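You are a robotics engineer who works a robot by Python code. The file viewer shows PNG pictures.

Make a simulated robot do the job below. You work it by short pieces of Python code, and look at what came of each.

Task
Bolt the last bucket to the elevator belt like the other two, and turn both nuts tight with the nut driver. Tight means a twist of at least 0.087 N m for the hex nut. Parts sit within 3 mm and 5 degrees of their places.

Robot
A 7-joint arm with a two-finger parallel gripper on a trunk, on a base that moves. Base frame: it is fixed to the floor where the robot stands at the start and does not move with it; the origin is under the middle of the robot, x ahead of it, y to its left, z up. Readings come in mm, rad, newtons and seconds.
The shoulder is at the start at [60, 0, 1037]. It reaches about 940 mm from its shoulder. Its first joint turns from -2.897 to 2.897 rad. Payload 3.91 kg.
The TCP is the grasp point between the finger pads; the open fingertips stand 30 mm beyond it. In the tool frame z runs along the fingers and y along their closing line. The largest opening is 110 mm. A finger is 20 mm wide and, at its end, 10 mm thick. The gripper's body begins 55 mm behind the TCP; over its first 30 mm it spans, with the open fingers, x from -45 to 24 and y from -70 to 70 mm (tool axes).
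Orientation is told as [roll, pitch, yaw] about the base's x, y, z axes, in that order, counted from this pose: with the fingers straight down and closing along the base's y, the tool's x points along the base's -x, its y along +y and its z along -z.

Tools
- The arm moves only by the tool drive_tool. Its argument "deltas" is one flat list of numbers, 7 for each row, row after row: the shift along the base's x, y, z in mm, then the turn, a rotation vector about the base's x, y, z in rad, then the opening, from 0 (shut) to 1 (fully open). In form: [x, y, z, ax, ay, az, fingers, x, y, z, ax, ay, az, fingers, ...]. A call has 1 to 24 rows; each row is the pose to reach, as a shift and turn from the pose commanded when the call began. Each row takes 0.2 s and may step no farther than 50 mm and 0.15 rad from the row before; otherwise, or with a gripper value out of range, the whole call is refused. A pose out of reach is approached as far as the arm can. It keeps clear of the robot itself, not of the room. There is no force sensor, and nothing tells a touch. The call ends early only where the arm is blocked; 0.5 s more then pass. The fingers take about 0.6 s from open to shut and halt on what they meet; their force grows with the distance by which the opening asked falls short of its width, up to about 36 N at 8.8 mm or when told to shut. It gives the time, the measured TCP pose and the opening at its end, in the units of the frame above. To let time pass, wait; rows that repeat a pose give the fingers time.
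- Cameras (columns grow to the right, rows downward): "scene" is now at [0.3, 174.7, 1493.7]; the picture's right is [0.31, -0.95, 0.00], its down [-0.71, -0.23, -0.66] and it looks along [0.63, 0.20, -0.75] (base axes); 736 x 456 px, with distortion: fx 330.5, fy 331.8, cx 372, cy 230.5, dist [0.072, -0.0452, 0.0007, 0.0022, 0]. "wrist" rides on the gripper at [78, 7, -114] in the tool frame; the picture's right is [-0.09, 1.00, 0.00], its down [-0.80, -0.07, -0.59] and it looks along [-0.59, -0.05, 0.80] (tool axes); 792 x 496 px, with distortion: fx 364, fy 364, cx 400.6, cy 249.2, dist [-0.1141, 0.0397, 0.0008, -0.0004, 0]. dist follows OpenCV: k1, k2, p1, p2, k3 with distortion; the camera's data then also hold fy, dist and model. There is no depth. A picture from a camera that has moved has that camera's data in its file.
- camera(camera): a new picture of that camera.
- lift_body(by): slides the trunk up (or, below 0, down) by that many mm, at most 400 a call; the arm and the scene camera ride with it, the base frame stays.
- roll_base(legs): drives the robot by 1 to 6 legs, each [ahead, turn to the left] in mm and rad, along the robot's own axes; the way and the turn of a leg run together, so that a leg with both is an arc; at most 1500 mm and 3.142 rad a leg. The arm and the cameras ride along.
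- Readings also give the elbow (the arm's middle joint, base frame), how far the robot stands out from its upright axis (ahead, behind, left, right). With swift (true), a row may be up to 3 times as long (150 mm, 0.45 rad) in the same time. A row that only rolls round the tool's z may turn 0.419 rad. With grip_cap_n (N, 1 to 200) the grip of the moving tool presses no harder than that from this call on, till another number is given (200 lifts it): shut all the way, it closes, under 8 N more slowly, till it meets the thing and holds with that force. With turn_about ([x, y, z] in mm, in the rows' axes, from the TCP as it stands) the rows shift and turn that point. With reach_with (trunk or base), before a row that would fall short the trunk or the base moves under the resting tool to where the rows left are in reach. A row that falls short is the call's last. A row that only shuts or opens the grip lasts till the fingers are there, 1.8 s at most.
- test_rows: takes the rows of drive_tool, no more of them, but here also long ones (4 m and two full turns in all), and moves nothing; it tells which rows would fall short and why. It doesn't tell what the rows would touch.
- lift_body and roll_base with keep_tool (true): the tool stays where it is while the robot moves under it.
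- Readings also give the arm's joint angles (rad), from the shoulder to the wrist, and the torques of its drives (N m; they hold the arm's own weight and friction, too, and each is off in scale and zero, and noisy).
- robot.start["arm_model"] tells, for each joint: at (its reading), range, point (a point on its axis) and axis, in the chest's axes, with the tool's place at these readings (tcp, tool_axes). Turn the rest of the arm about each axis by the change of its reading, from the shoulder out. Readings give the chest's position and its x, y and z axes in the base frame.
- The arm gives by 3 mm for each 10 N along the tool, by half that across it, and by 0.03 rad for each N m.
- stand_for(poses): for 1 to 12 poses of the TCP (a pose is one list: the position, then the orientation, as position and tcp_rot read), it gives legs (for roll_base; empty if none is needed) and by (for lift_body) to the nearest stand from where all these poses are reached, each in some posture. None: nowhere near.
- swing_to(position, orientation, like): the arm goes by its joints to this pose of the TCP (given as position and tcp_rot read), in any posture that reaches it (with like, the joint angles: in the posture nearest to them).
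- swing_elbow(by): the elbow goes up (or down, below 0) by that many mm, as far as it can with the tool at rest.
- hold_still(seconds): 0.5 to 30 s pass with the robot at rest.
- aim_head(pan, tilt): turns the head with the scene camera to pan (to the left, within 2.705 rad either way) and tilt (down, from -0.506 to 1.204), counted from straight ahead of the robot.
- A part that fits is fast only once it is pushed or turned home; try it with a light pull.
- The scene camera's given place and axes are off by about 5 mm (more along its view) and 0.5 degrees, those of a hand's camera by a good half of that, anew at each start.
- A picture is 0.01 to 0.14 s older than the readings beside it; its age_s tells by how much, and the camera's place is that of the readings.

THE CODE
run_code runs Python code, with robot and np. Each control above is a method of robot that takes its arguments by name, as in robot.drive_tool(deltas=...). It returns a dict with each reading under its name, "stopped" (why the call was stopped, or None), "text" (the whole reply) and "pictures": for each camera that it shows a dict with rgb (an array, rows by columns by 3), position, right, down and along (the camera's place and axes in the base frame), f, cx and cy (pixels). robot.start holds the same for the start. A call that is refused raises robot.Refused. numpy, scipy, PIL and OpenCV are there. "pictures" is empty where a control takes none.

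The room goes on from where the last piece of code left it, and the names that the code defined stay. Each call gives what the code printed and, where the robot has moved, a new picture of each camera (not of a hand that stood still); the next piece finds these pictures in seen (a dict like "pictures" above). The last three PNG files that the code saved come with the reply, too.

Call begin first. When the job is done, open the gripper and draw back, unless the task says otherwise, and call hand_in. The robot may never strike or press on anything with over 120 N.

Request:
begin()

```text
The code runs in /workdir/runs/start0.
t: 0.0
position: [448.1, -160.3, 1176.2]
tcp_rot: [-0.001, 0.0, -0.001]
finger_gap: 109.9
joint angles: [0.353, 0.086, -0.042, 1.682, 0.003, 1.374, -0.396]
joint torques: [0.22, -8.0, -0.44, -8.55, -0.01, 0.07, -0.05]
elbow: [127.4, -25.4, 1413.5]
trunk travel left (down, up): [-482.0, 128.0]
robot x, y, heading: [-0.6, 0.2, 0.002]
stands out: [500.0, 250.0, 266.0, 258.0]
chest position: [0.4, 0.0, 1037.5]
chest axes: [[1.0, 0.0, 0.0], [0.0, 1.0, 0.0], [0.0, 0.0, 1.0]]
head pan, tilt: [0.311, 0.848]
at 0 s; pictures: scene, wrist
```

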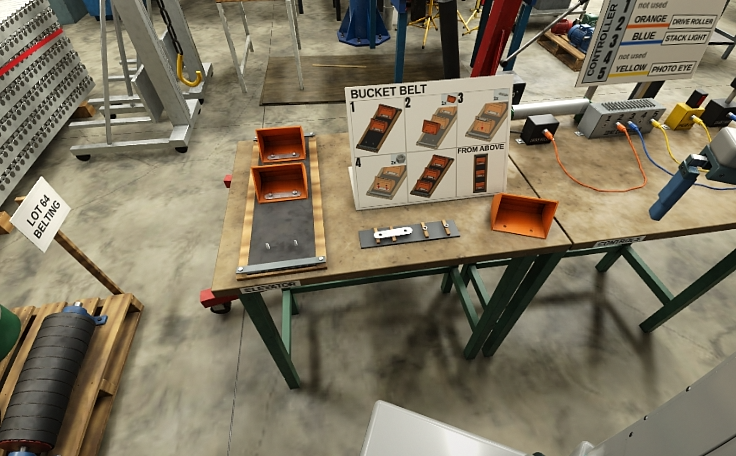

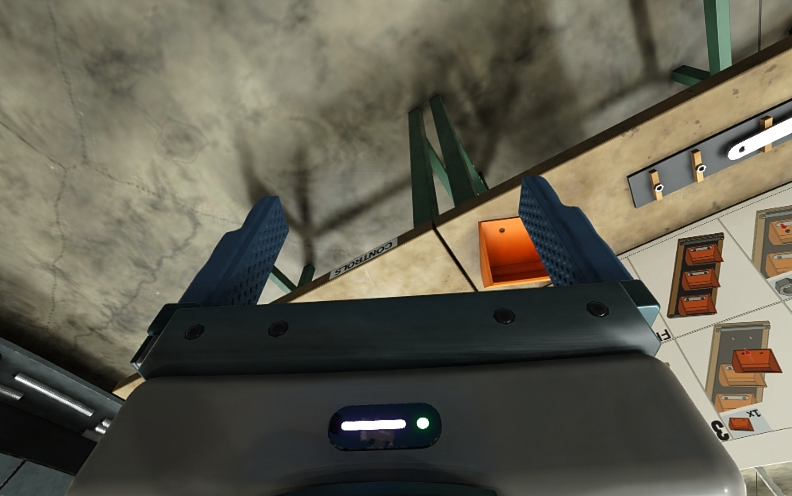

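```python
import cv2, json
from PIL import Image
s=robot.start
for k,v in s.items():
    if k!='pictures': print(k, v)
for c,p in s['pictures'].items():
    print(c,{k:v for k,v in p.items() if k!='rgb'})
def crop(img,x0,y0,x1,y1,sc,name):
    im=Image.fromarray(img[y0:y1,x0:x1]).resize((int((x1-x0)*sc),int((y1-y0)*sc)),Image.BICUBIC); im.save(name)
crop(s['pictures']['scene']['rgb'],330,65,530,220,6,'a.png')
crop(s['pictures']['scene']['rgb'],200,100,580,310,4,'b.png')
```

```text
stopped None
text t: 0.0
position: [448.1, -160.3, 1176.2]
tcp_rot: [-0.001, 0.0, -0.001]
finger_gap: 109.9
joint angles: [0.353, 0.086, -0.042, 1.682, 0.003, 1.374, -0.396]
joint torques: [0.22, -8.0, -0.44, -8.55, -0.01, 0.07, -0.05]
elbow: [127.4, -25.4, 1413.5]
trunk travel left (down, up): [-482.0, 128.0]
robot x, y, heading: [-0.6, 0.2, 0.002]
stands out: [500.0, 250.0, 266.0, 258.0]
chest position: [0.4, 0.0, 1037.5]
chest axes: [[1.0, 0.0, 0.0], [0.0, 1.0, 0.0], [0.0, 0.0, 1.0]]
head pan, tilt: [0.311, 0.848]
t 0.0
position [448.1, -160.3, 1176.2]
tcp_rot [-0.001, 0.0, -0.001]
finger_gap 109.9
joint angles [0.353, 0.086, -0.042, 1.682, 0.003, 1.374, -0.396]
joint torques [0.22, -8.0, -0.44, -8.55, -0.01, 0.07, -0.05]
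elbow [127.4, -25.4, 1413.5]
trunk travel left (down, up) [-482.0, 128.0]
robot x, y, heading [-0.6, 0.2, 0.002]
stands out [500.0, 250.0, 266.0, 258.0]
chest position [0.4, 0.0, 1037.5]
chest axes [[1.0, 0.0, 0.0], [0.0, 1.0, 0.0], [0.0, 0.0, 1.0]]
head pan, tilt [0.311, 0.848]
arm_model {'at': [0.35291, 0.08639, -0.04206, 1.6818, 0.00367, 1.3734, -0.39567], 'range': [[-2.86234, 2.86234], [-1.46608, 2.05949], [-2.56563, 2.56563], [0.03491, 2.56563], [-2.86234, 2.86234], [-2.00713, 2.00713], [-3.00197, 3.00197]], 'point': [[60.0, 0.0, -159.9], [60.0, 0.0, 0.1], [69.2, -3.4, 113.6], [125.5, -25.9, 375.4], [233.7, -70.9, 390.5], [449.1, -160.9, 343.8], [449.1, -160.9, 273.8]], 'axis': [[0.0, 0.0, -1.0], [0.3457, 0.9384, 0.0], [0.0809, -0.0298, 0.9963], [0.3847, 0.923, -0.0036], [0.9049, -0.3779, -0.196], [0.3854, 0.9228, 0.0], [0.0, 0.0, -1.0]], 'slides': [False, False, False, False, False, False, False], 'tcp': [449.1, -160.9, 138.8], 'tool_axes': [[-1.0, 0.0, 0.0], [0.0, 1.0, 0.0], [0.0, 0.0, -1.0]]}
scene {'position': array([3.0000e-01, 1.7470e+02, 1.4937e+03]), 'right': array([ 0.3054, -0.9522,  0.    ]), 'down': array([-0.7139, -0.229 , -0.6618]), 'along': array([ 0.6302,  0.2021, -0.7497]), 'f': 330.5, 'cx': 372.0, 'cy': 230.5, 'fy': 331.8, 'dist': array([ 0.072 , -0.0452,  0.0007,  0.0022,  0.    ]), 'model': 'radial', 'age_s': 0.028}
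wrist {'position': array([ 370.7, -153.6, 1286.6]), 'right': array([ 8.730e-02,  9.962e-01, -3.000e-04]), 'down': array([ 0.8011, -0.07  ,  0.5944]), 'along': array([ 0.592 , -0.0522, -0.8042]), 'f': 364.0, 'cx': 400.6, 'cy': 249.2, 'fy': 364.0, 'dist': array([-0.1141,  0.0397,  0.0008, -0.0004,  0.    ]), 'model': 'radial', 'age_s': 0.056}
at 0 s; pictures: a.png, b.png
```

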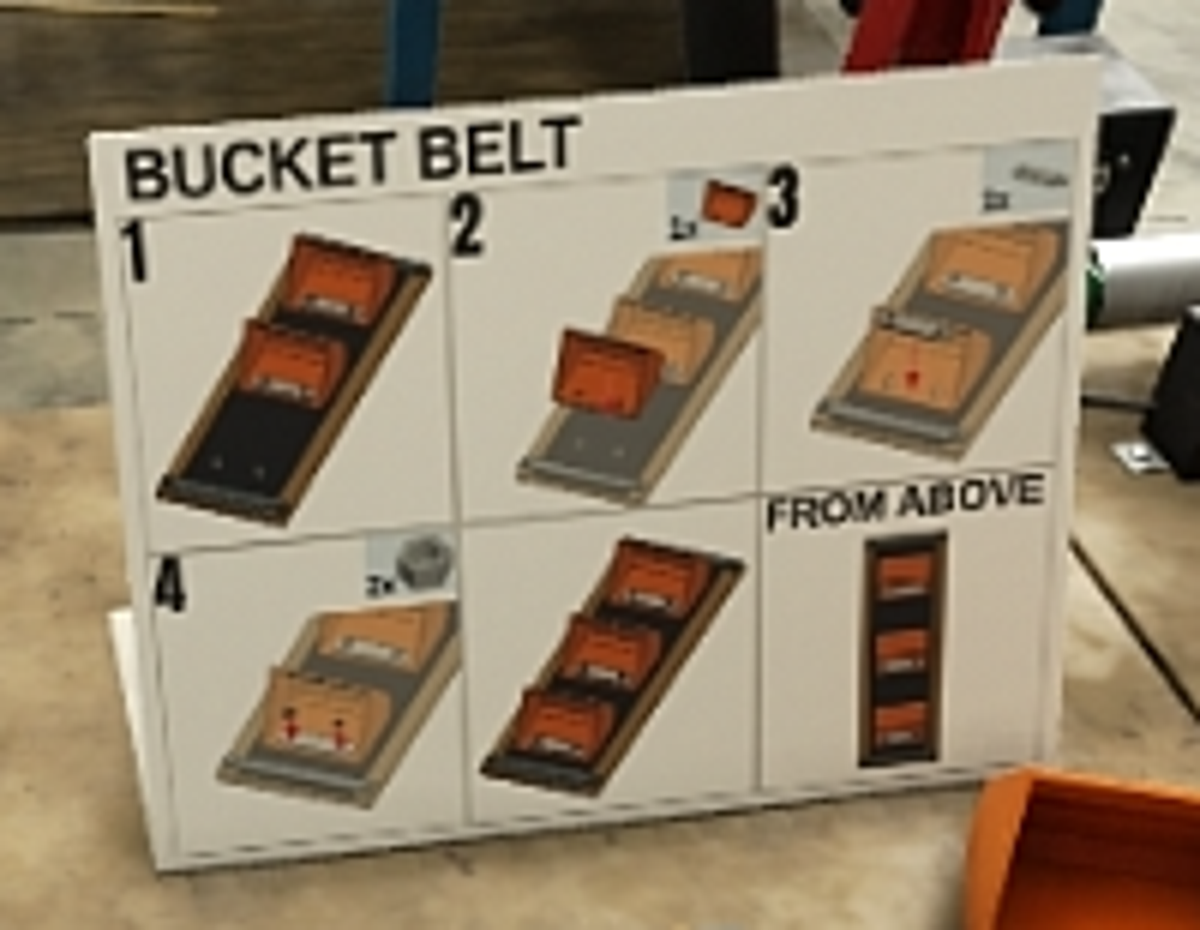

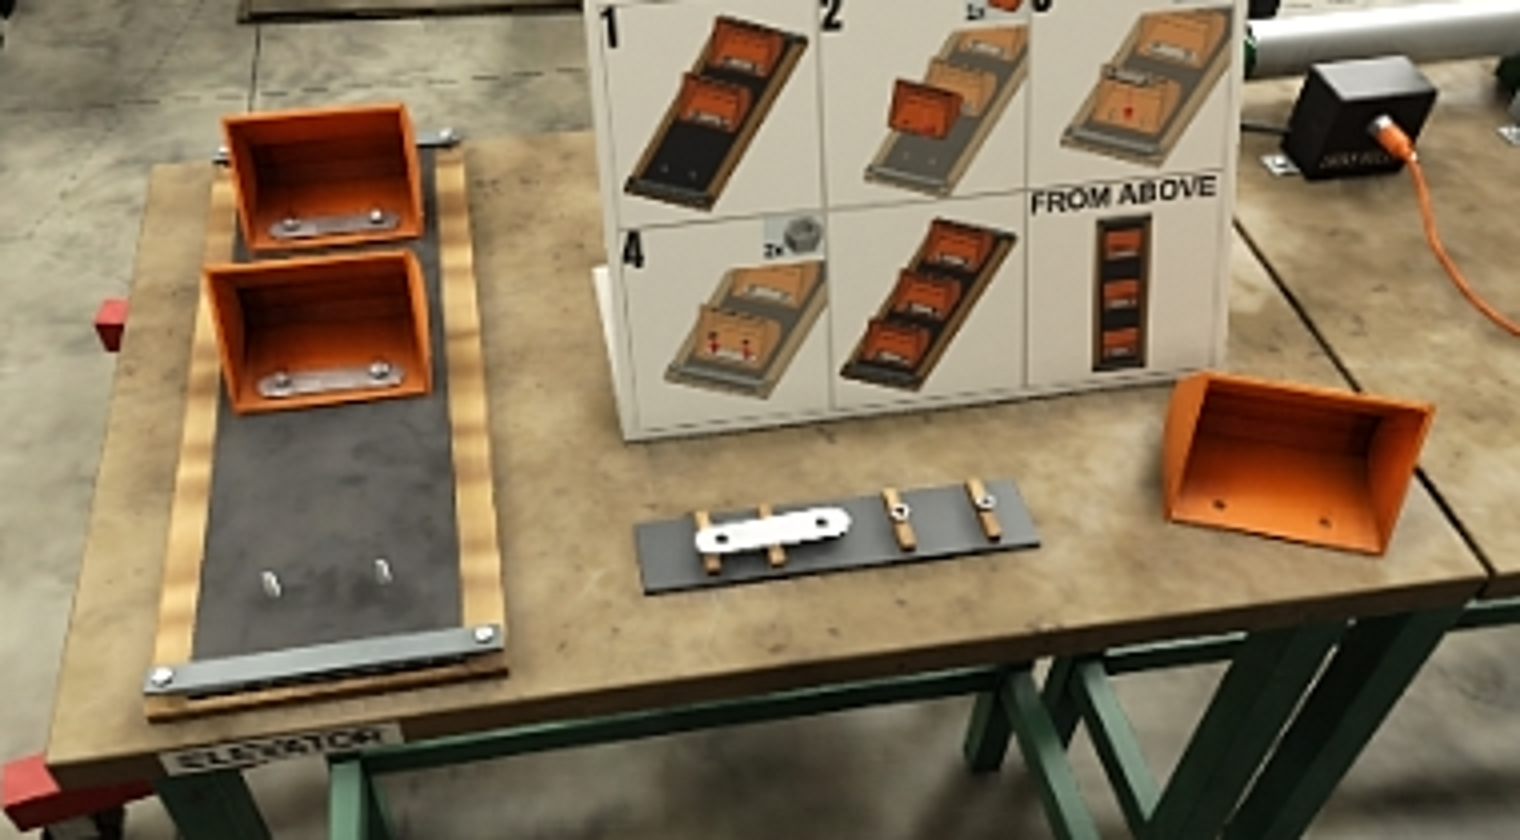

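```python
from scipy.spatial.transform import Rotation as Rot
def ray(p,u,v):
    K=np.array([[p['f'],0,p['cx']],[0,p.get('fy',p['f']),p['cy']],[0,0,1.]])
    n=cv2.undistortPointsIter(np.array([[[u,v]]],float),K,np.array(p['dist'],float),None,None,(cv2.TERM_CRITERIA_COUNT|cv2.TERM_CRITERIA_EPS,50,1e-9))[0,0]
    d=n[0]*np.array(p['right'])+n[1]*np.array(p['down'])+np.array(p['along'])
    return np.array(p['position'],float), d/np.linalg.norm(d)
def onz(p,u,v,z):
    o,d=ray(p,u,v); return o+d*(z-o[2])/d[2]
def proj(p,X):
    X=np.atleast_2d(np.array(X,float))-np.array(p['position'])
    c=np.stack([X@p['right'],X@p['down'],X@p['along']],1)
    K=np.array([[p['f'],0,p['cx']],[0,p.get('fy',p['f']),p['cy']],[0,0,1.]])
    return cv2.projectPoints(c,np.zeros(3),np.zeros(3),K,np.array(p['dist'],float))[0][:,0]
def tri(obs):
    A=np.zeros((3,3));b=np.zeros(3);R=[]
    for p,u,v in obs:
        o,d=ray(p,u,v);M=np.eye(3)-np.outer(d,d);A+=M;b+=M@o;R.append((o,M))
    X=np.linalg.solve(A,b)
    return X,[round(float(np.linalg.norm(M@(X-o))),2) for o,M in R]
np.set_printoptions(precision=3,suppress=True)
P={}
P['s0']=s['pictures']['scene'];P['w0']=s['pictures']['wrist']
ims=[]
for i,(pan,tilt) in enumerate([(-0.6,0.6),(1.3,0.6),(-1.5,0.6)]):
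    r=robot.aim_head(pan=pan,tilt=tilt)
    p=robot.camera(camera='scene')['pictures']['scene'];P['look%d'%i]=p
    Image.fromarray(p['rgb']).resize((1472,912),Image.BICUBIC).save('l%d.png'%i)
r=robot.aim_head(pan=0.3,tilt=0.6)
```

```text
at 9 s; pictures: scene, wrist, l0.png, l1.png, l2.png
```

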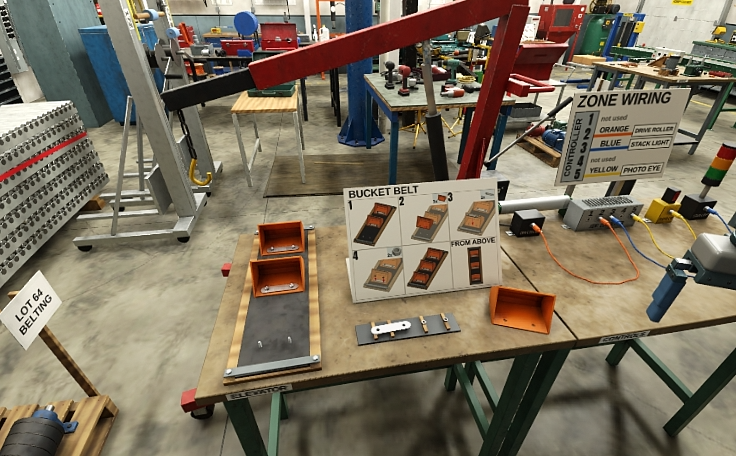

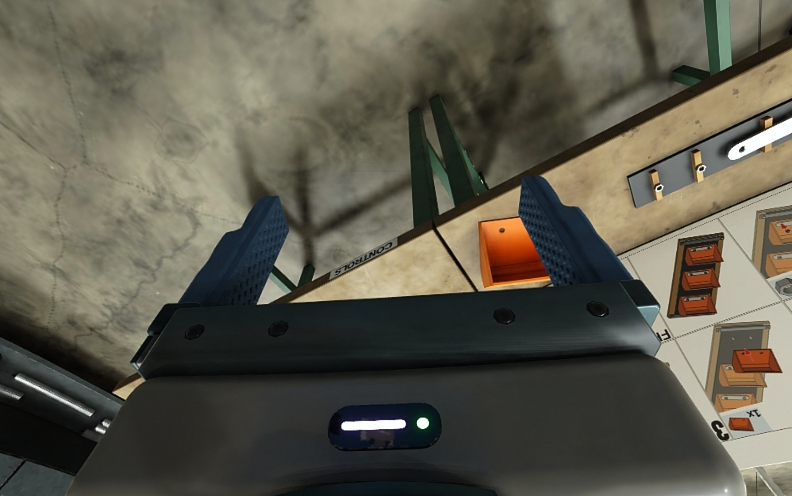

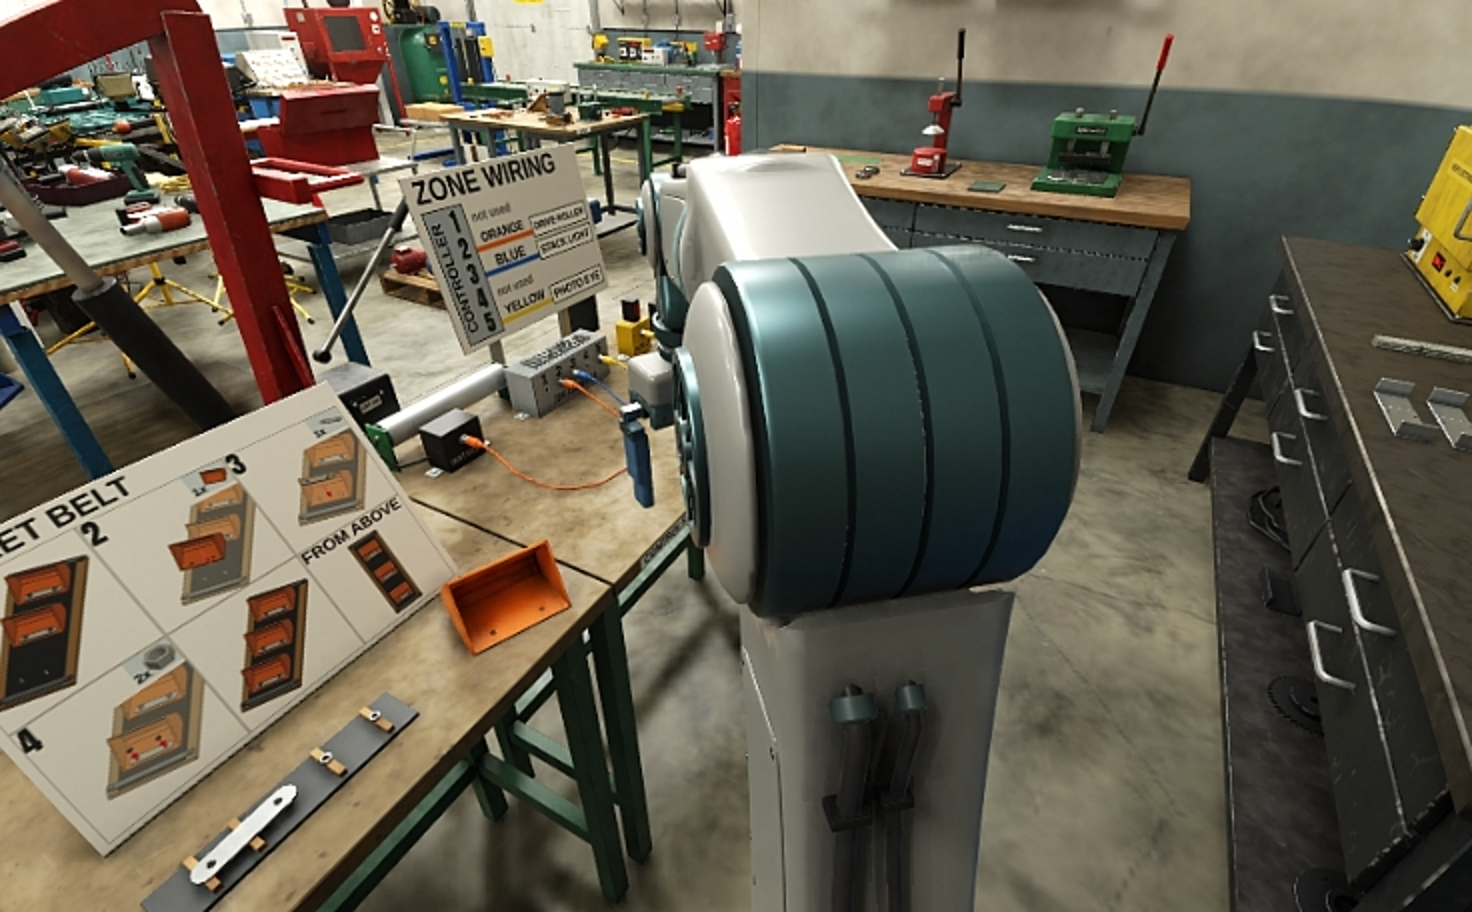

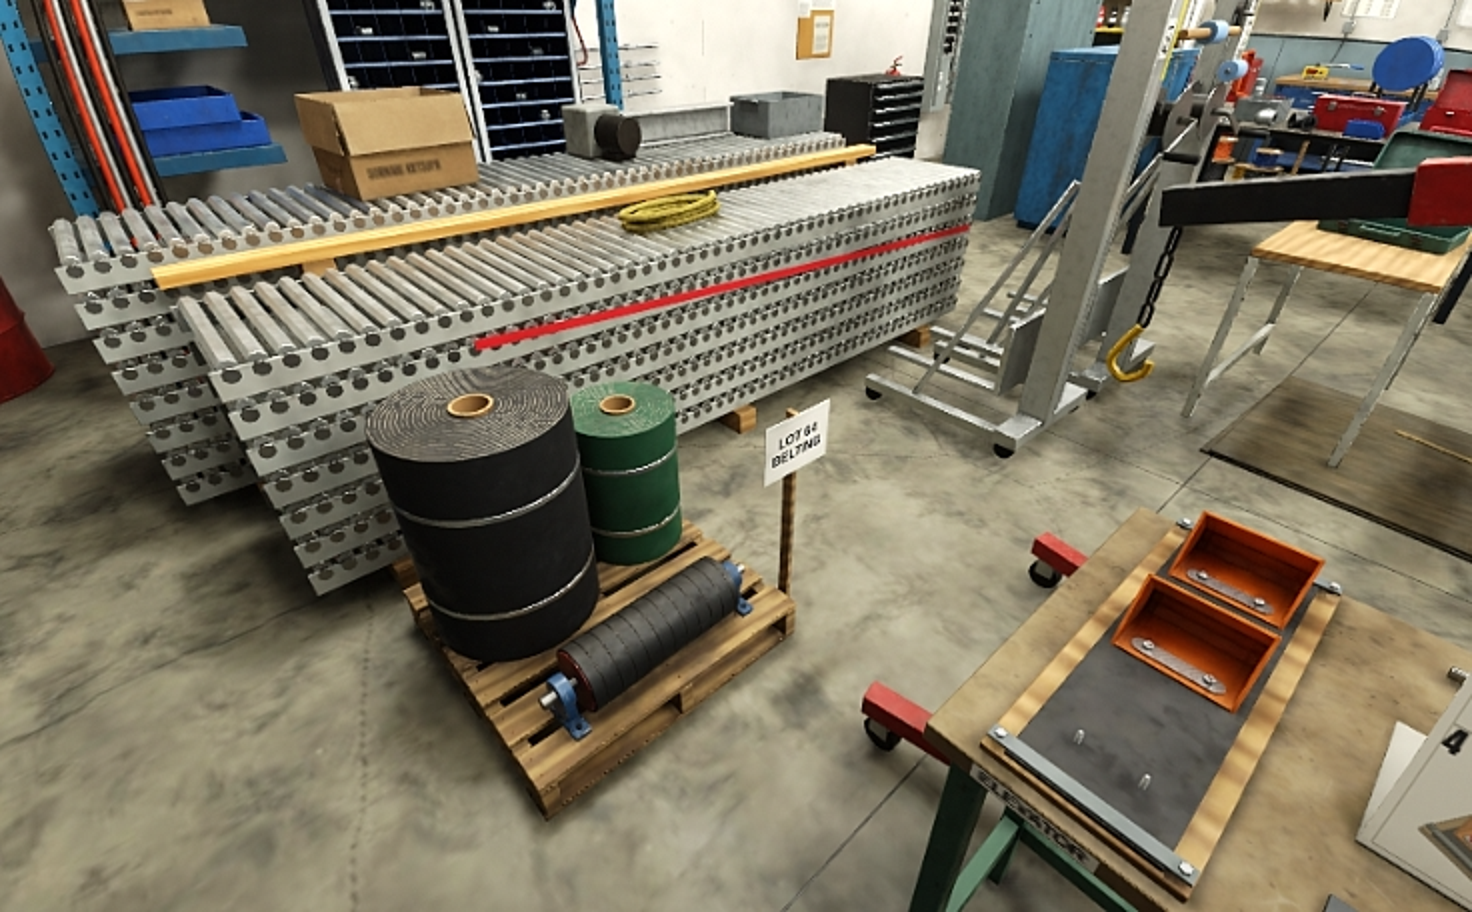

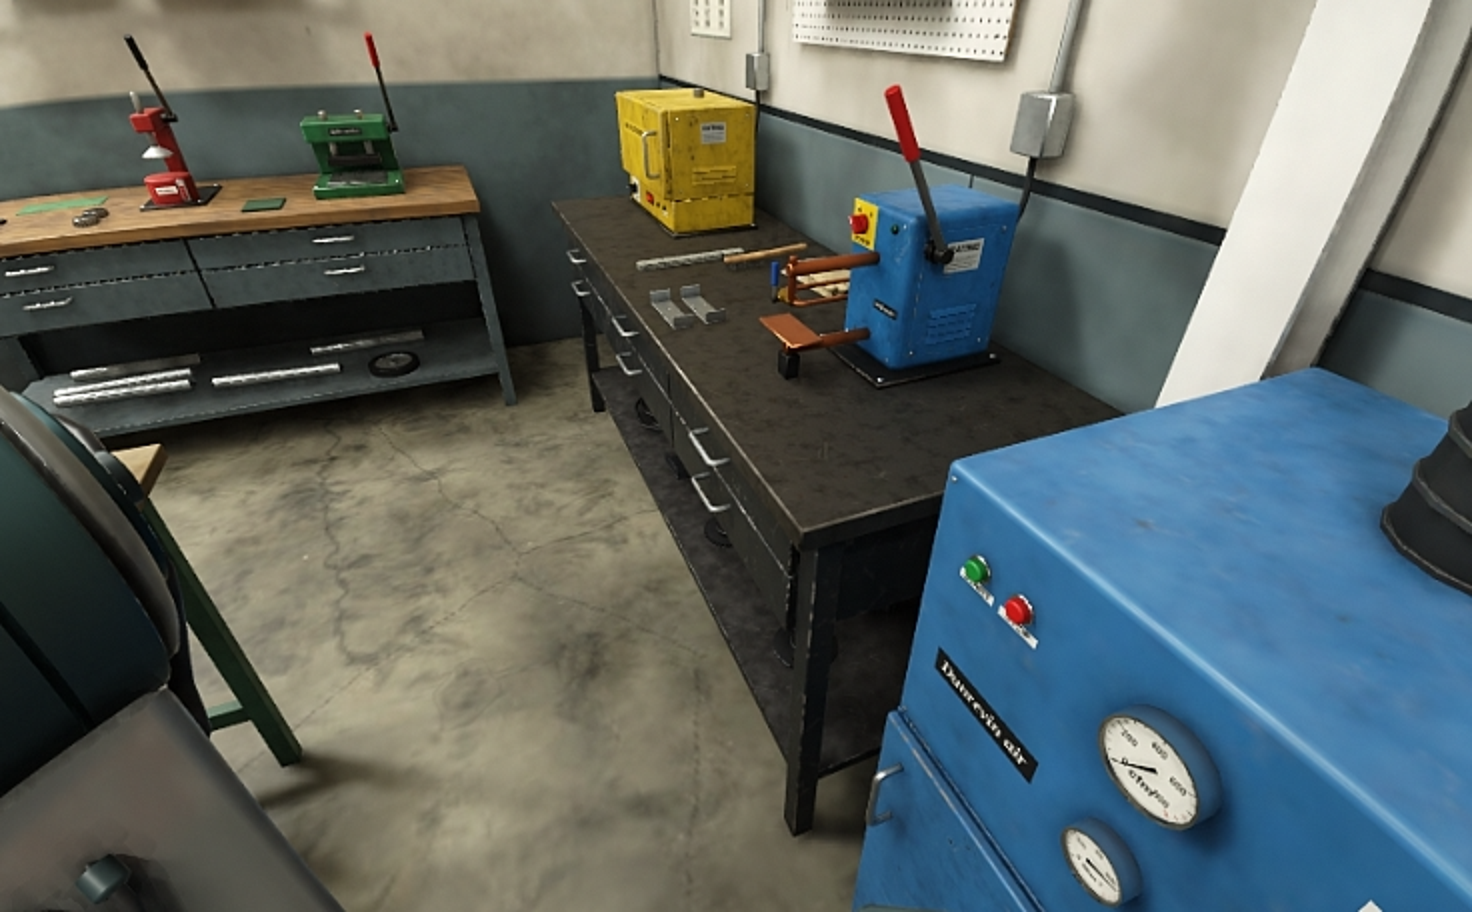

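```python
P['s1']=seen['scene']
for k in ['s0','s1','look0','look1']: print(k,P[k]['position'])
print(tri([(P['s0'],200+984/4-.5,100+501/4-.5),(P['w0'],659,188)]))
print(tri([(P['s0'],200+899/4-.5,100+511/4-.5),(P['w0'],702,168)]))
print(tri([(P['s0'],200+821/4-.5,100+522/4-.5),(P['w0'],742,149)]))
crop(P['look1']['rgb'],636,290,736,400,8,'a.png')
crop(P['w0']['rgb'],470,80,792,330,4,'b.png')
```

```text
s0 [   0.3  174.7 1493.7]
s1 [  10.8  177.1 1515.1]
look0 [  -1.    98.5 1515.1]
look1 [ -52.1  238.1 1515.1]
(array([605.86 , 171.414, 866.884]), [2.01, 2.01])
(array([579.772, 221.076, 867.802]), [1.82, 1.82])
(array([557.697, 266.322, 865.469]), [1.86, 1.86])
at 9 s; pictures: a.png, b.png
```

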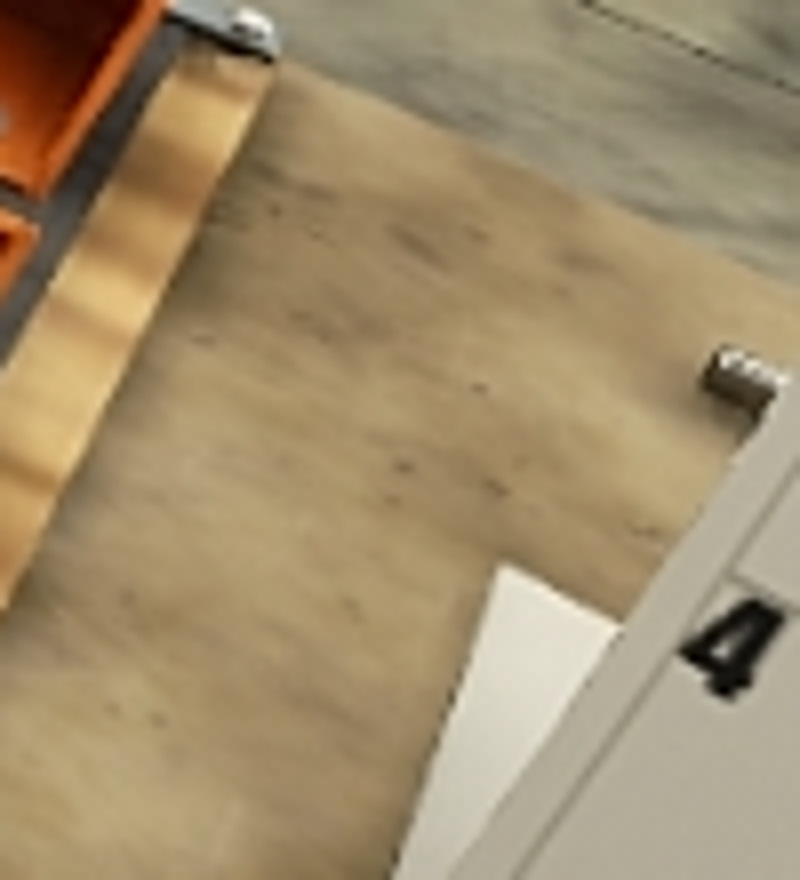

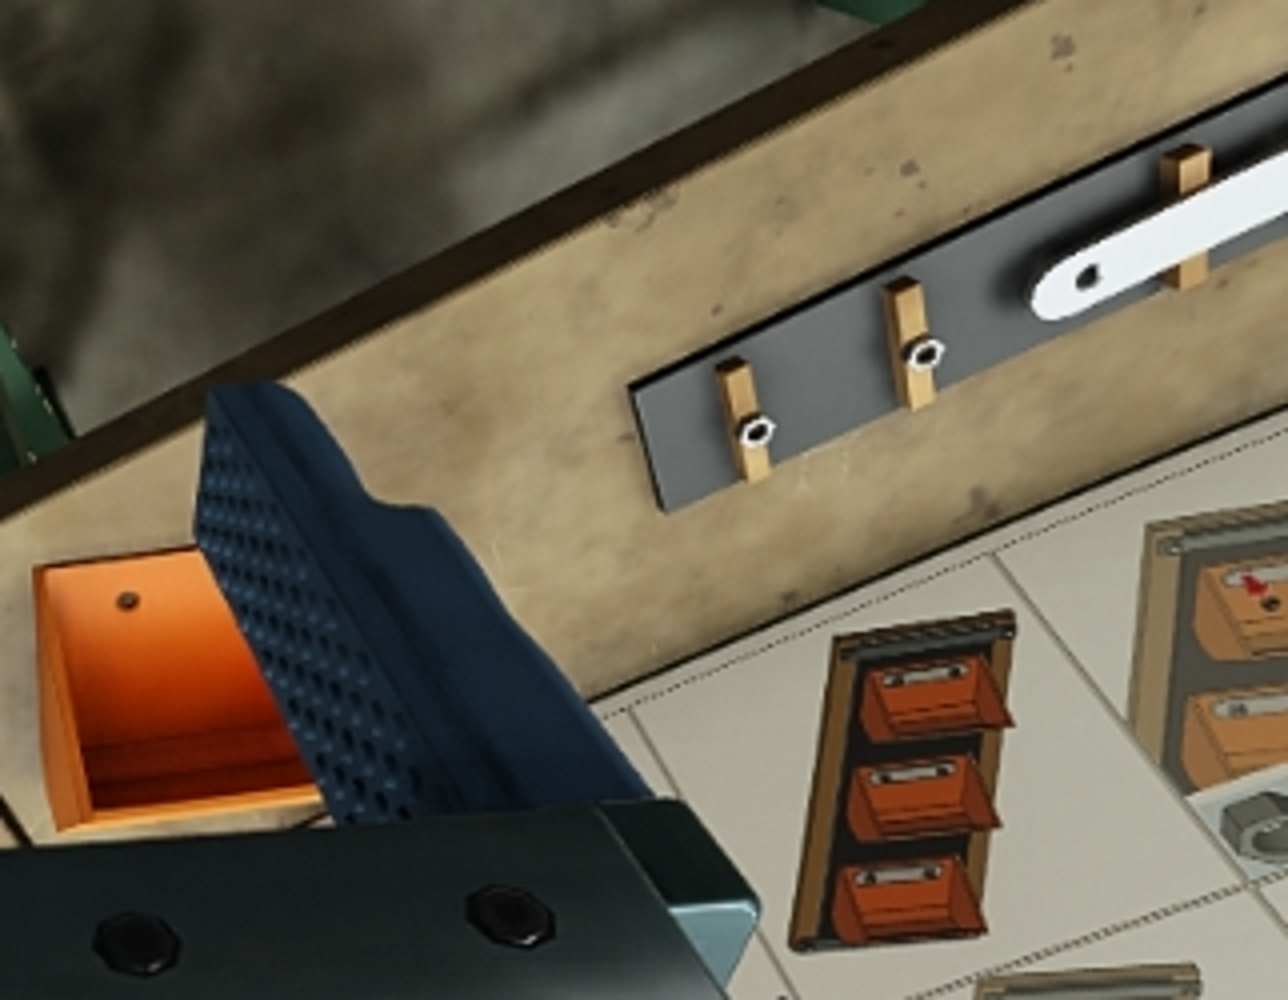

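```python
p=P['s0']
def b(u,v): return 200+u/4-.5,100+v/4-.5
for n,uv,z in [('table FL',b(50,760),845),('table FR',b(1487,575),845),('table BL',b(153,166),845),('stud L',b(275,594),865),('stud R',b(385,580),865),
 ('belt FL',b(147,700),865),('belt FR',b(507,660),865),('belt BR',b(462,140),865),
 ('sheet L',b(625,441),845),('sheet R',b(1225,372),845),('sheet foot back',b(592,268),848),('bucket FL',b(1168,520),845),('bucket FR',b(1384,553),845),('b2 FL',b(238,413),865),('b2 FR',b(430,394),865)]:
    print(n,onz(p,*uv,z))
print('driver tip',onz(P['look1'],636+712/8,290+372/8,852))
print('sheet top L',tri([(P['s0'],330+90/6,65+133/6),(P['s1'],344,188)]))
for z in (1000,1050,1100): print(z,onz(p,330+90/6,65+133/6,z),onz(p,330+1100/6,65+57/6,z))
```

```text
table FL [269.395 637.226 845.   ]
table FR [ 656.537 -132.979  845.   ]
table BL [790.037 905.517 845.   ]
stud L [398.972 565.529 865.   ]
stud R [428.772 507.556 865.   ]
belt FL [310.137 595.329 865.   ]
belt FR [396.378 413.395 865.   ]
belt BR [880.44  659.536 865.   ]
sheet L [604.59  415.788 845.   ]
sheet R [801.07   28.433 845.   ]
sheet foot back [773.256 503.272 848.   ]
bucket FL [643.767  55.142 845.   ]
bucket FR [656.225 -74.275 845.   ]
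b2 FL [530.444 667.823 865.   ]
b2 FR [587.722 552.299 865.   ]
driver tip [895.978 521.17  852.   ]
sheet top L (array([ 709.39 ,  468.377, 1130.147]), [0.15, 0.15])
1000 [ 963.183  573.705 1000.   ] [1205.018   74.822 1000.   ]
1050 [ 865.666  533.296 1050.   ] [1083.009   84.938 1050.   ]
1100 [ 768.149  492.886 1100.   ] [ 961.      95.053 1100.   ]
at 9 s; pictures: none, as the robot has not moved
```

```python
TH=0.466
RT=Rot.from_euler('z',TH).as_matrix()
def W(u,v,z): return RT@np.array([u,v,z],float)
def T(X): return RT.T@np.array(X,float)
R0=np.diag([-1.,1,-1])
def Rof(rpy): return Rot.from_euler('xyz',rpy).as_matrix()@R0
def rpyof(R): return Rot.from_matrix(R@R0.T).as_euler('xyz')
def RTab(yaw=0,pitch=0,roll=0): return RT@Rot.from_euler('xyz',[roll,pitch,yaw]).as_matrix()@R0
S={'g':1.0}
def upd(r,sync=False):
    S['r']=r; S['pos']=np.array(r['position'],float); S['R']=Rof(r['tcp_rot'])
    if sync or 'cp' not in S: S['cp']=S['pos'].copy(); S['cR']=S['R'].copy()
    return r
def show(r=None):
    r=r or S['r']
    print('T',T(r['position']).round(1),'rpyT',rpyof(RT.T@Rof(r['tcp_rot'])).round(3),'gap',r['finger_gap'],'stop',r['stopped'],'t',r['t'])
    print('  q',r['joint angles'],'tq',r['joint torques'],'elbowT',T(r['elbow']).round(0),'chest',r['chest position'])
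r=robot.roll_base(legs=[[0,TH]]); upd(r,True); print(r['text'])
r=robot.lift_body(by=125); upd(r,True)
r=robot.aim_head(pan=0.0,tilt=0.8); upd(r,True); print(r['text'])
```

```text
t: 10.8
position: [474.0, 58.1, 1174.4]
tcp_rot: [0.0, -0.001, 0.464]
finger_gap: 109.9
joint angles: [0.353, 0.087, -0.042, 1.682, 0.003, 1.372, -0.396]
joint torques: [0.4, -7.72, -0.94, -8.4, 0.09, 0.12, -0.07]
elbow: [124.7, 31.8, 1413.4]
trunk travel left (down, up): [-482.0, 128.0]
robot x, y, heading: [-2.1, 0.8, 0.469]
stands out: [500.0, 255.0, 266.0, 258.0]
chest position: [0.4, 0.1, 1037.5]
chest axes: [[0.8937, 0.4487, -0.0001], [-0.4487, 0.8937, -0.0001], [0.0, 0.0001, 1.0]]
head pan, tilt: [0.3, 0.6]
t: 14.1
position: [475.0, 57.1, 1300.4]
tcp_rot: [0.0, -0.001, 0.464]
finger_gap: 109.9
joint angles: [0.354, 0.087, -0.04, 1.682, 0.003, 1.372, -0.394]
joint torques: [0.05, -7.97, -0.51, -8.52, -0.01, 0.14, -0.06]
elbow: [122.1, 32.6, 1538.9]
trunk travel left (down, up): [-607.0, 3.0]
robot x, y, heading: [-2.1, 0.8, 0.467]
stands out: [500.0, 255.0, 258.0, 258.0]
chest position: [0.1, 0.1, 1163.4]
chest axes: [[0.894, 0.448, 0.0], [-0.448, 0.894, 0.0], [0.0, 0.0, 1.0]]
head pan, tilt: [0.0, 0.798]
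at 14 s; pictures: scene, wrist
```

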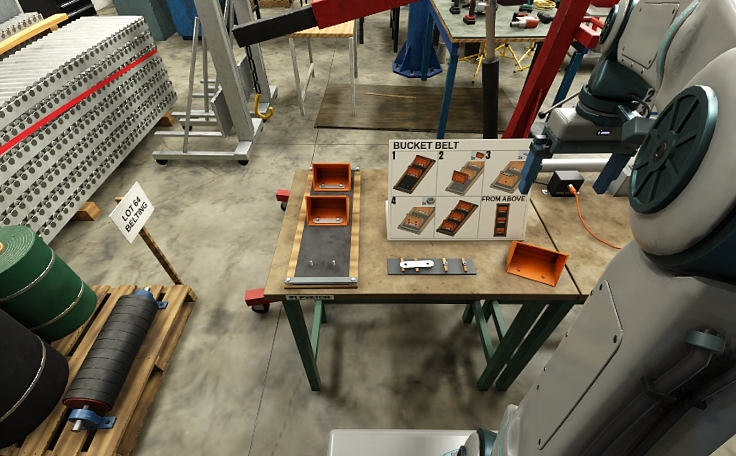

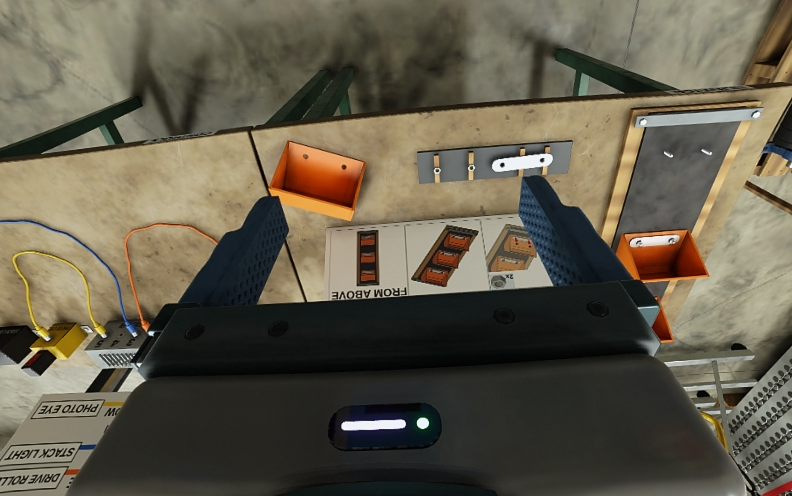

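```python
def rows_for(wps,step=40.,astep=0.12,g0=None):
    # wps: list of (pos,R,g[,step])
    p0,Rb=S['cp'].copy(),S['cR'].copy(); rows=[]; p,R=p0,Rb
    for w in wps:
        pt,Rt,g=w[:3]; st=w[3] if len(w)>3 else step
        rv=Rot.from_matrix(Rt@R.T).as_rotvec()
        n=max(1,int(np.ceil(max(np.linalg.norm(pt-p)/st,np.linalg.norm(rv)/astep)-1e-9)))
        for i in range(1,n+1):
            rows.append((p+(pt-p)*i/n,Rot.from_rotvec(rv*i/n).as_matrix()@R,g))
        p,R=pt,Rt
    return rows
def flat(rows):
    d=[]
    for p,R,g in rows:
        d+=list(p-S['cp'])+list(Rot.from_matrix(R@S['cR'].T).as_rotvec())+[g]
    return [float(x) for x in d]
def run(rows,**kw):
    r=None
    while rows:
        # keep total turn of a call under pi
        n=min(24,len(rows)); tot=0; Rp=S['cR']
        for i in range(n):
            tot+=np.linalg.norm(Rot.from_matrix(rows[i][1]@Rp.T).as_rotvec()); Rp=rows[i][1]
            if tot>3.0: n=i; break
        ch,rows=rows[:n],rows[n:]
        r=robot.drive_tool(deltas=flat(ch),**kw); upd(r); S['g']=ch[-1][2]
        if r['stopped']:
            print('STOPPED',r['stopped']); upd(r,True); return r
        S['cp'],S['cR']=ch[-1][0].copy(),ch[-1][1].copy()
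    return r
def go(uvz=None,R=None,g=None,step=40.,astep=0.12,fix=False,**kw):
    pt=S['cp'] if uvz is None else W(*uvz)
    R=S['cR'] if R is None else R
    g=S['g'] if g is None else g
    r=run(rows_for([(pt,R,g)],step,astep),**kw)
    if fix and not r['stopped']:
        upd(r,True); r=run(rows_for([(pt,R,g)],step,astep),**kw)
    return r
def test(wps):
    r=robot.test_rows(deltas=flat([(W(*p),R,1.0) for p,R in wps])); print(r['text']); return r
def snap(name,cam='wrist'):
    P[name]=robot.camera(camera=cam)['pictures'][cam]; return P[name]
r=robot.roll_base(legs=[[130,0]]); upd(r,True); show()
test([((880,0,1300),RTab()),((950,0,1300),RTab()),((1030,0,1300),RTab()),((1030,0,900),RTab())])
go((880,0,1300),RTab()); show()
```

```text
T [ 580.1 -160.6 1300.9] rpyT [-0.    -0.001  0.   ] gap 109.9 stop None t 15.8
  q [0.354, 0.087, -0.04, 1.682, 0.003, 1.372, -0.394] tq [0.18, -7.87, -0.68, -8.52, 0.01, 0.04, -0.03] elbowT [ 257.  -27. 1540.] chest [116.6, 58.8, 1162.6]
would fall short: row 1, 2, 3, 4 (row 1: the arm is stretched; short by 45.0 mm and 0.0 rad; no clear posture reaches the last pose from here; it does with the base 200.0 mm ahead and 0.0 to the left; with reach_with the robot looks for a place from which the rows are in reach)
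T [ 838.2  -23.7 1300.1] rpyT [ 0.    -0.004 -0.001] gap 109.9 stop None t 18.3
  q [0.038, 0.977, 0.04, 0.22, -0.037, 1.941, -0.03] tq [-0.18, -16.99, -0.58, -6.96, 0.04, 0.02, -0.07] elbowT [ 527.  -12. 1344.] chest [117.5, 57.4, 1161.3]
at 18 s; pictures: scene, wrist
```

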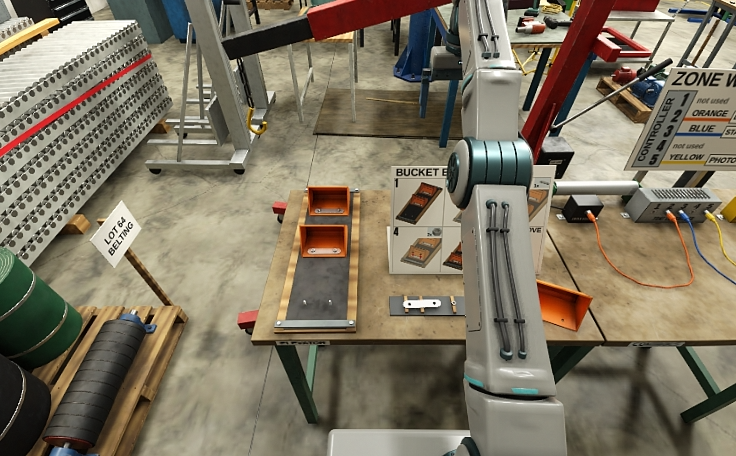

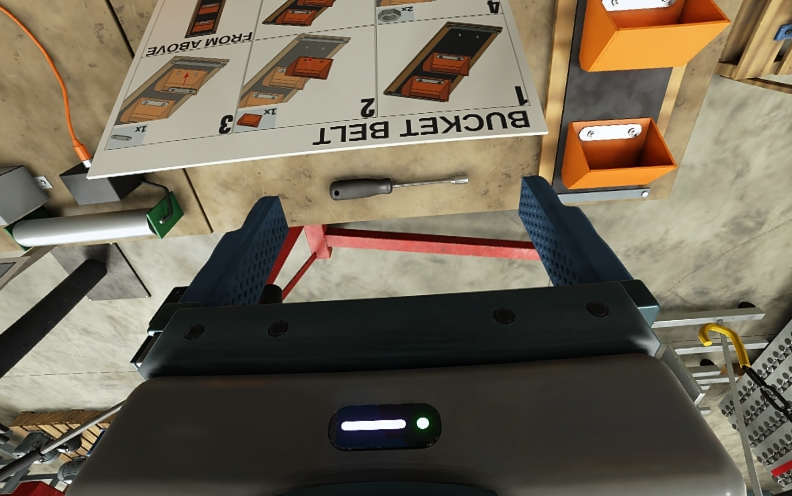

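```python
print(S['r']['text'])
upd(S['r'],True)
P['w1']=seen['wrist'];P['s2']=seen['scene']
p=P['w1']
crop(p['rgb'],310,150,490,220,8,'a.png')
crop(p['rgb'][::-1,::-1],792-560,496-200,792-70,496,3,'b.png')
for n,uv,z in [('butt',(331,190),860),('neck',(391,185),860),('tip',(468,179),853),('table back',(400,216),845)]:
    print(n,T(onz(p,*uv,z)))
X,e=tri([(P['s0'],330+90/6,65+133/6),(p,547,133)]);print(T(X),e)
X,e=tri([(P['s0'],330+1100/6,65+57/6),(p,87,177)]);print(T(X),e)
X,e=tri([(P['look1'],636+712/8,290+372/8),(p,468,179)]);print(T(X),e)
```

```text
t: 18.3
position: [759.5, 355.5, 1300.1]
tcp_rot: [0.0, -0.004, 0.465]
finger_gap: 109.9
joint angles: [0.038, 0.977, 0.04, 0.22, -0.037, 1.941, -0.03]
joint torques: [-0.18, -16.99, -0.58, -6.96, 0.04, 0.02, -0.07]
elbow: [475.8, 226.3, 1343.6]
out of reach, approached as far as the arm can: row 8 (row 8: the arm is stretched; short by 9.0 mm and 0.0 rad)
joints allow a turn about the tool's z of: [2.967, -2.967]
trunk travel left (down, up): [-608.0, 2.0]
robot x, y, heading: [116.9, 58.7, 0.463]
stands out: [753.0, 256.0, 258.0, 258.0]
chest position: [117.5, 57.4, 1161.3]
chest axes: [[0.8933, 0.4495, 0.0], [-0.4495, 0.8933, -0.0001], [-0.0001, 0.0, 1.0]]
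head pan, tilt: [0.0, 0.799]
butt [1034.855 -157.603  860.   ]
neck [1034.957  -55.033  860.   ]
tip [1038.201   75.216  853.   ]
table back [1106.124  -46.213  845.   ]
[ 868.991   98.214 1118.506] [0.21, 0.21]
[ 871.099 -326.956 1113.179] [1.93, 1.93]
[1033.142   69.006  856.566] [6.13, 6.13]
at 18 s; pictures: a.png, b.png
```

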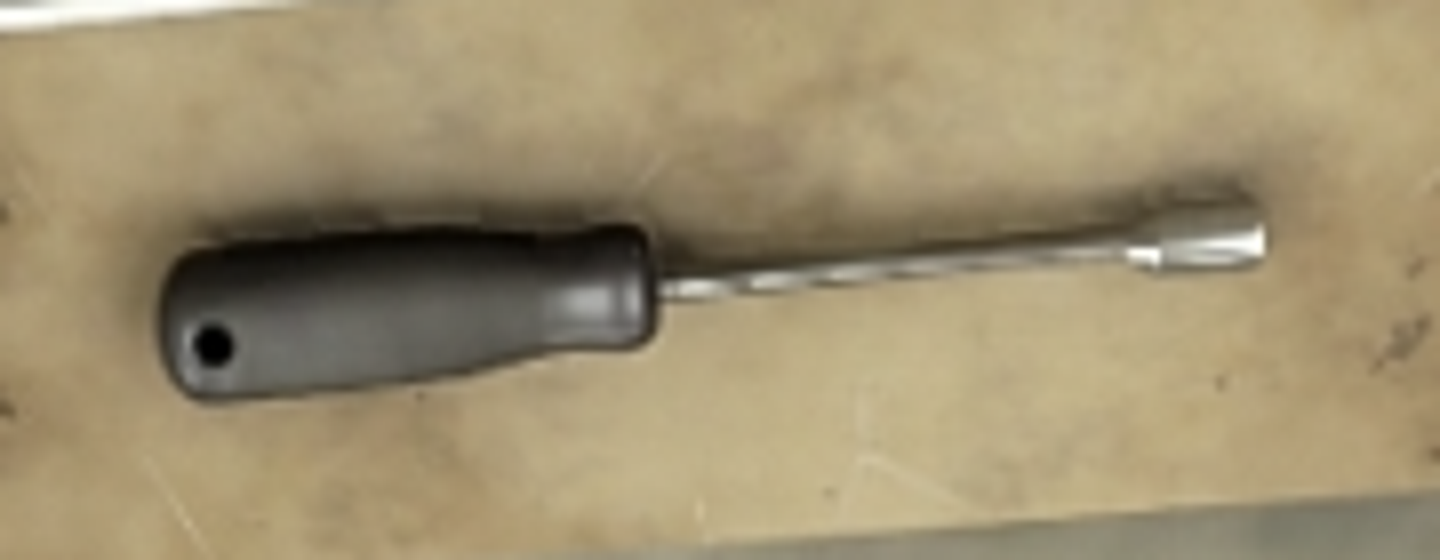

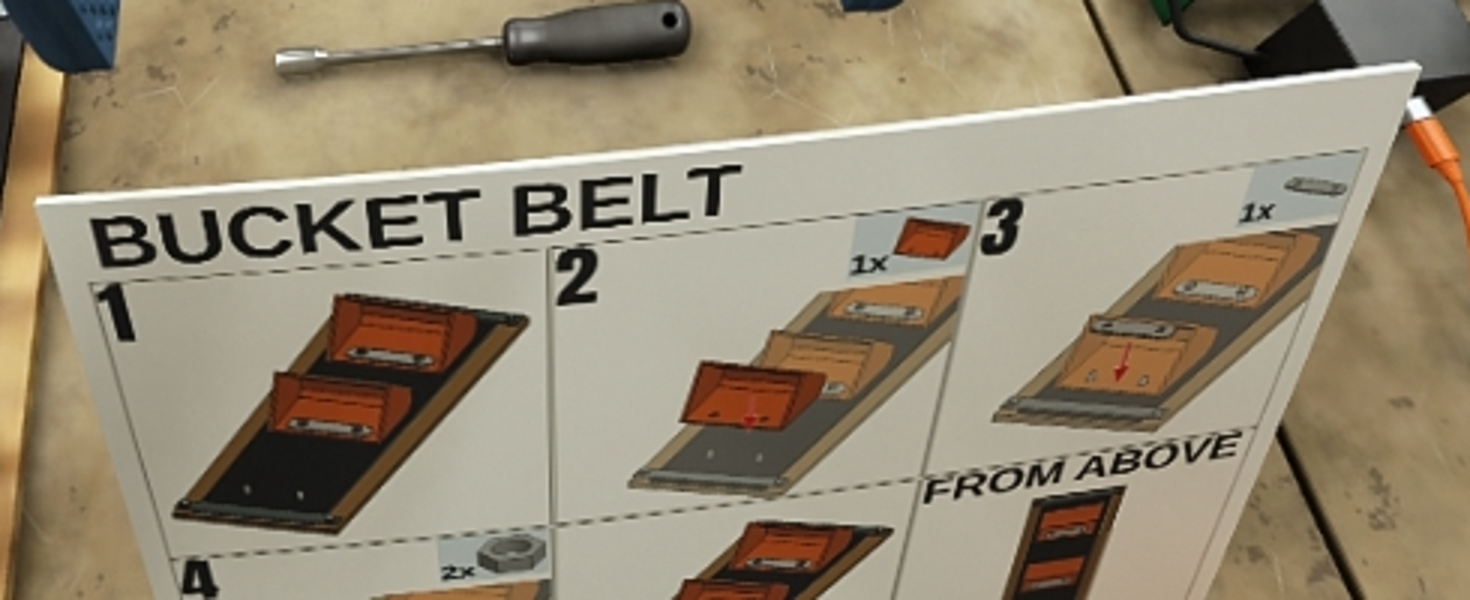

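```python
def run(rows,**kw):
    r=None
    while rows:
        n=min(24,len(rows)); tot=0; Rp=S['cR']
        for i in range(n):
            tot+=np.linalg.norm(Rot.from_matrix(rows[i][1]@Rp.T).as_rotvec()); Rp=rows[i][1]
            if tot>3.0: n=i; break
        ch,rows=rows[:n],rows[n:]
        r=robot.drive_tool(deltas=flat(ch),**kw); upd(r); S['g']=ch[-1][2]
        if r['stopped'] or 'out of reach' in r['text']:
            print('STOPPED/SHORT',r['text']); r['stopped']=r['stopped'] or 'short'; upd(r,True); return r
        S['cp'],S['cR']=ch[-1][0].copy(),ch[-1][1].copy()
    return r
go((620,150,1280),RTab()); 
r=robot.lift_body(by=-150); upd(r,True); show()
go((600,293,1060),RTab(),fix=True); show()
snap('st1')
Image.fromarray(P['st1']['rgb'][::-1,::-1]).resize((1584,992),Image.BICUBIC).save('a.png')
```

```text
T [ 621.7  151.1 1130.2] rpyT [-0.001  0.004  0.001] gap 109.9 stop None t 22.9
  q [-0.216, 0.188, 0.145, 1.614, -0.028, 1.346, 0.365] tq [0.32, -8.94, -0.67, -8.12, -0.02, 0.05, -0.02] elbowT [ 295.   28. 1385.] chest [116.9, 59.0, 1013.0]
T [ 599.9  292.7 1059.9] rpyT [ 0.001 -0.003 -0.001] gap 109.9 stop None t 24.7
  q [-0.443, 0.351, 0.232, 1.604, -0.084, 1.196, 0.693] tq [0.54, -10.98, -0.11, -8.34, 0.01, 0.03, -0.08] elbowT [ 337.   78. 1357.] chest [116.8, 59.1, 1013.0]
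at 25 s; pictures: scene, wrist, a.png
```

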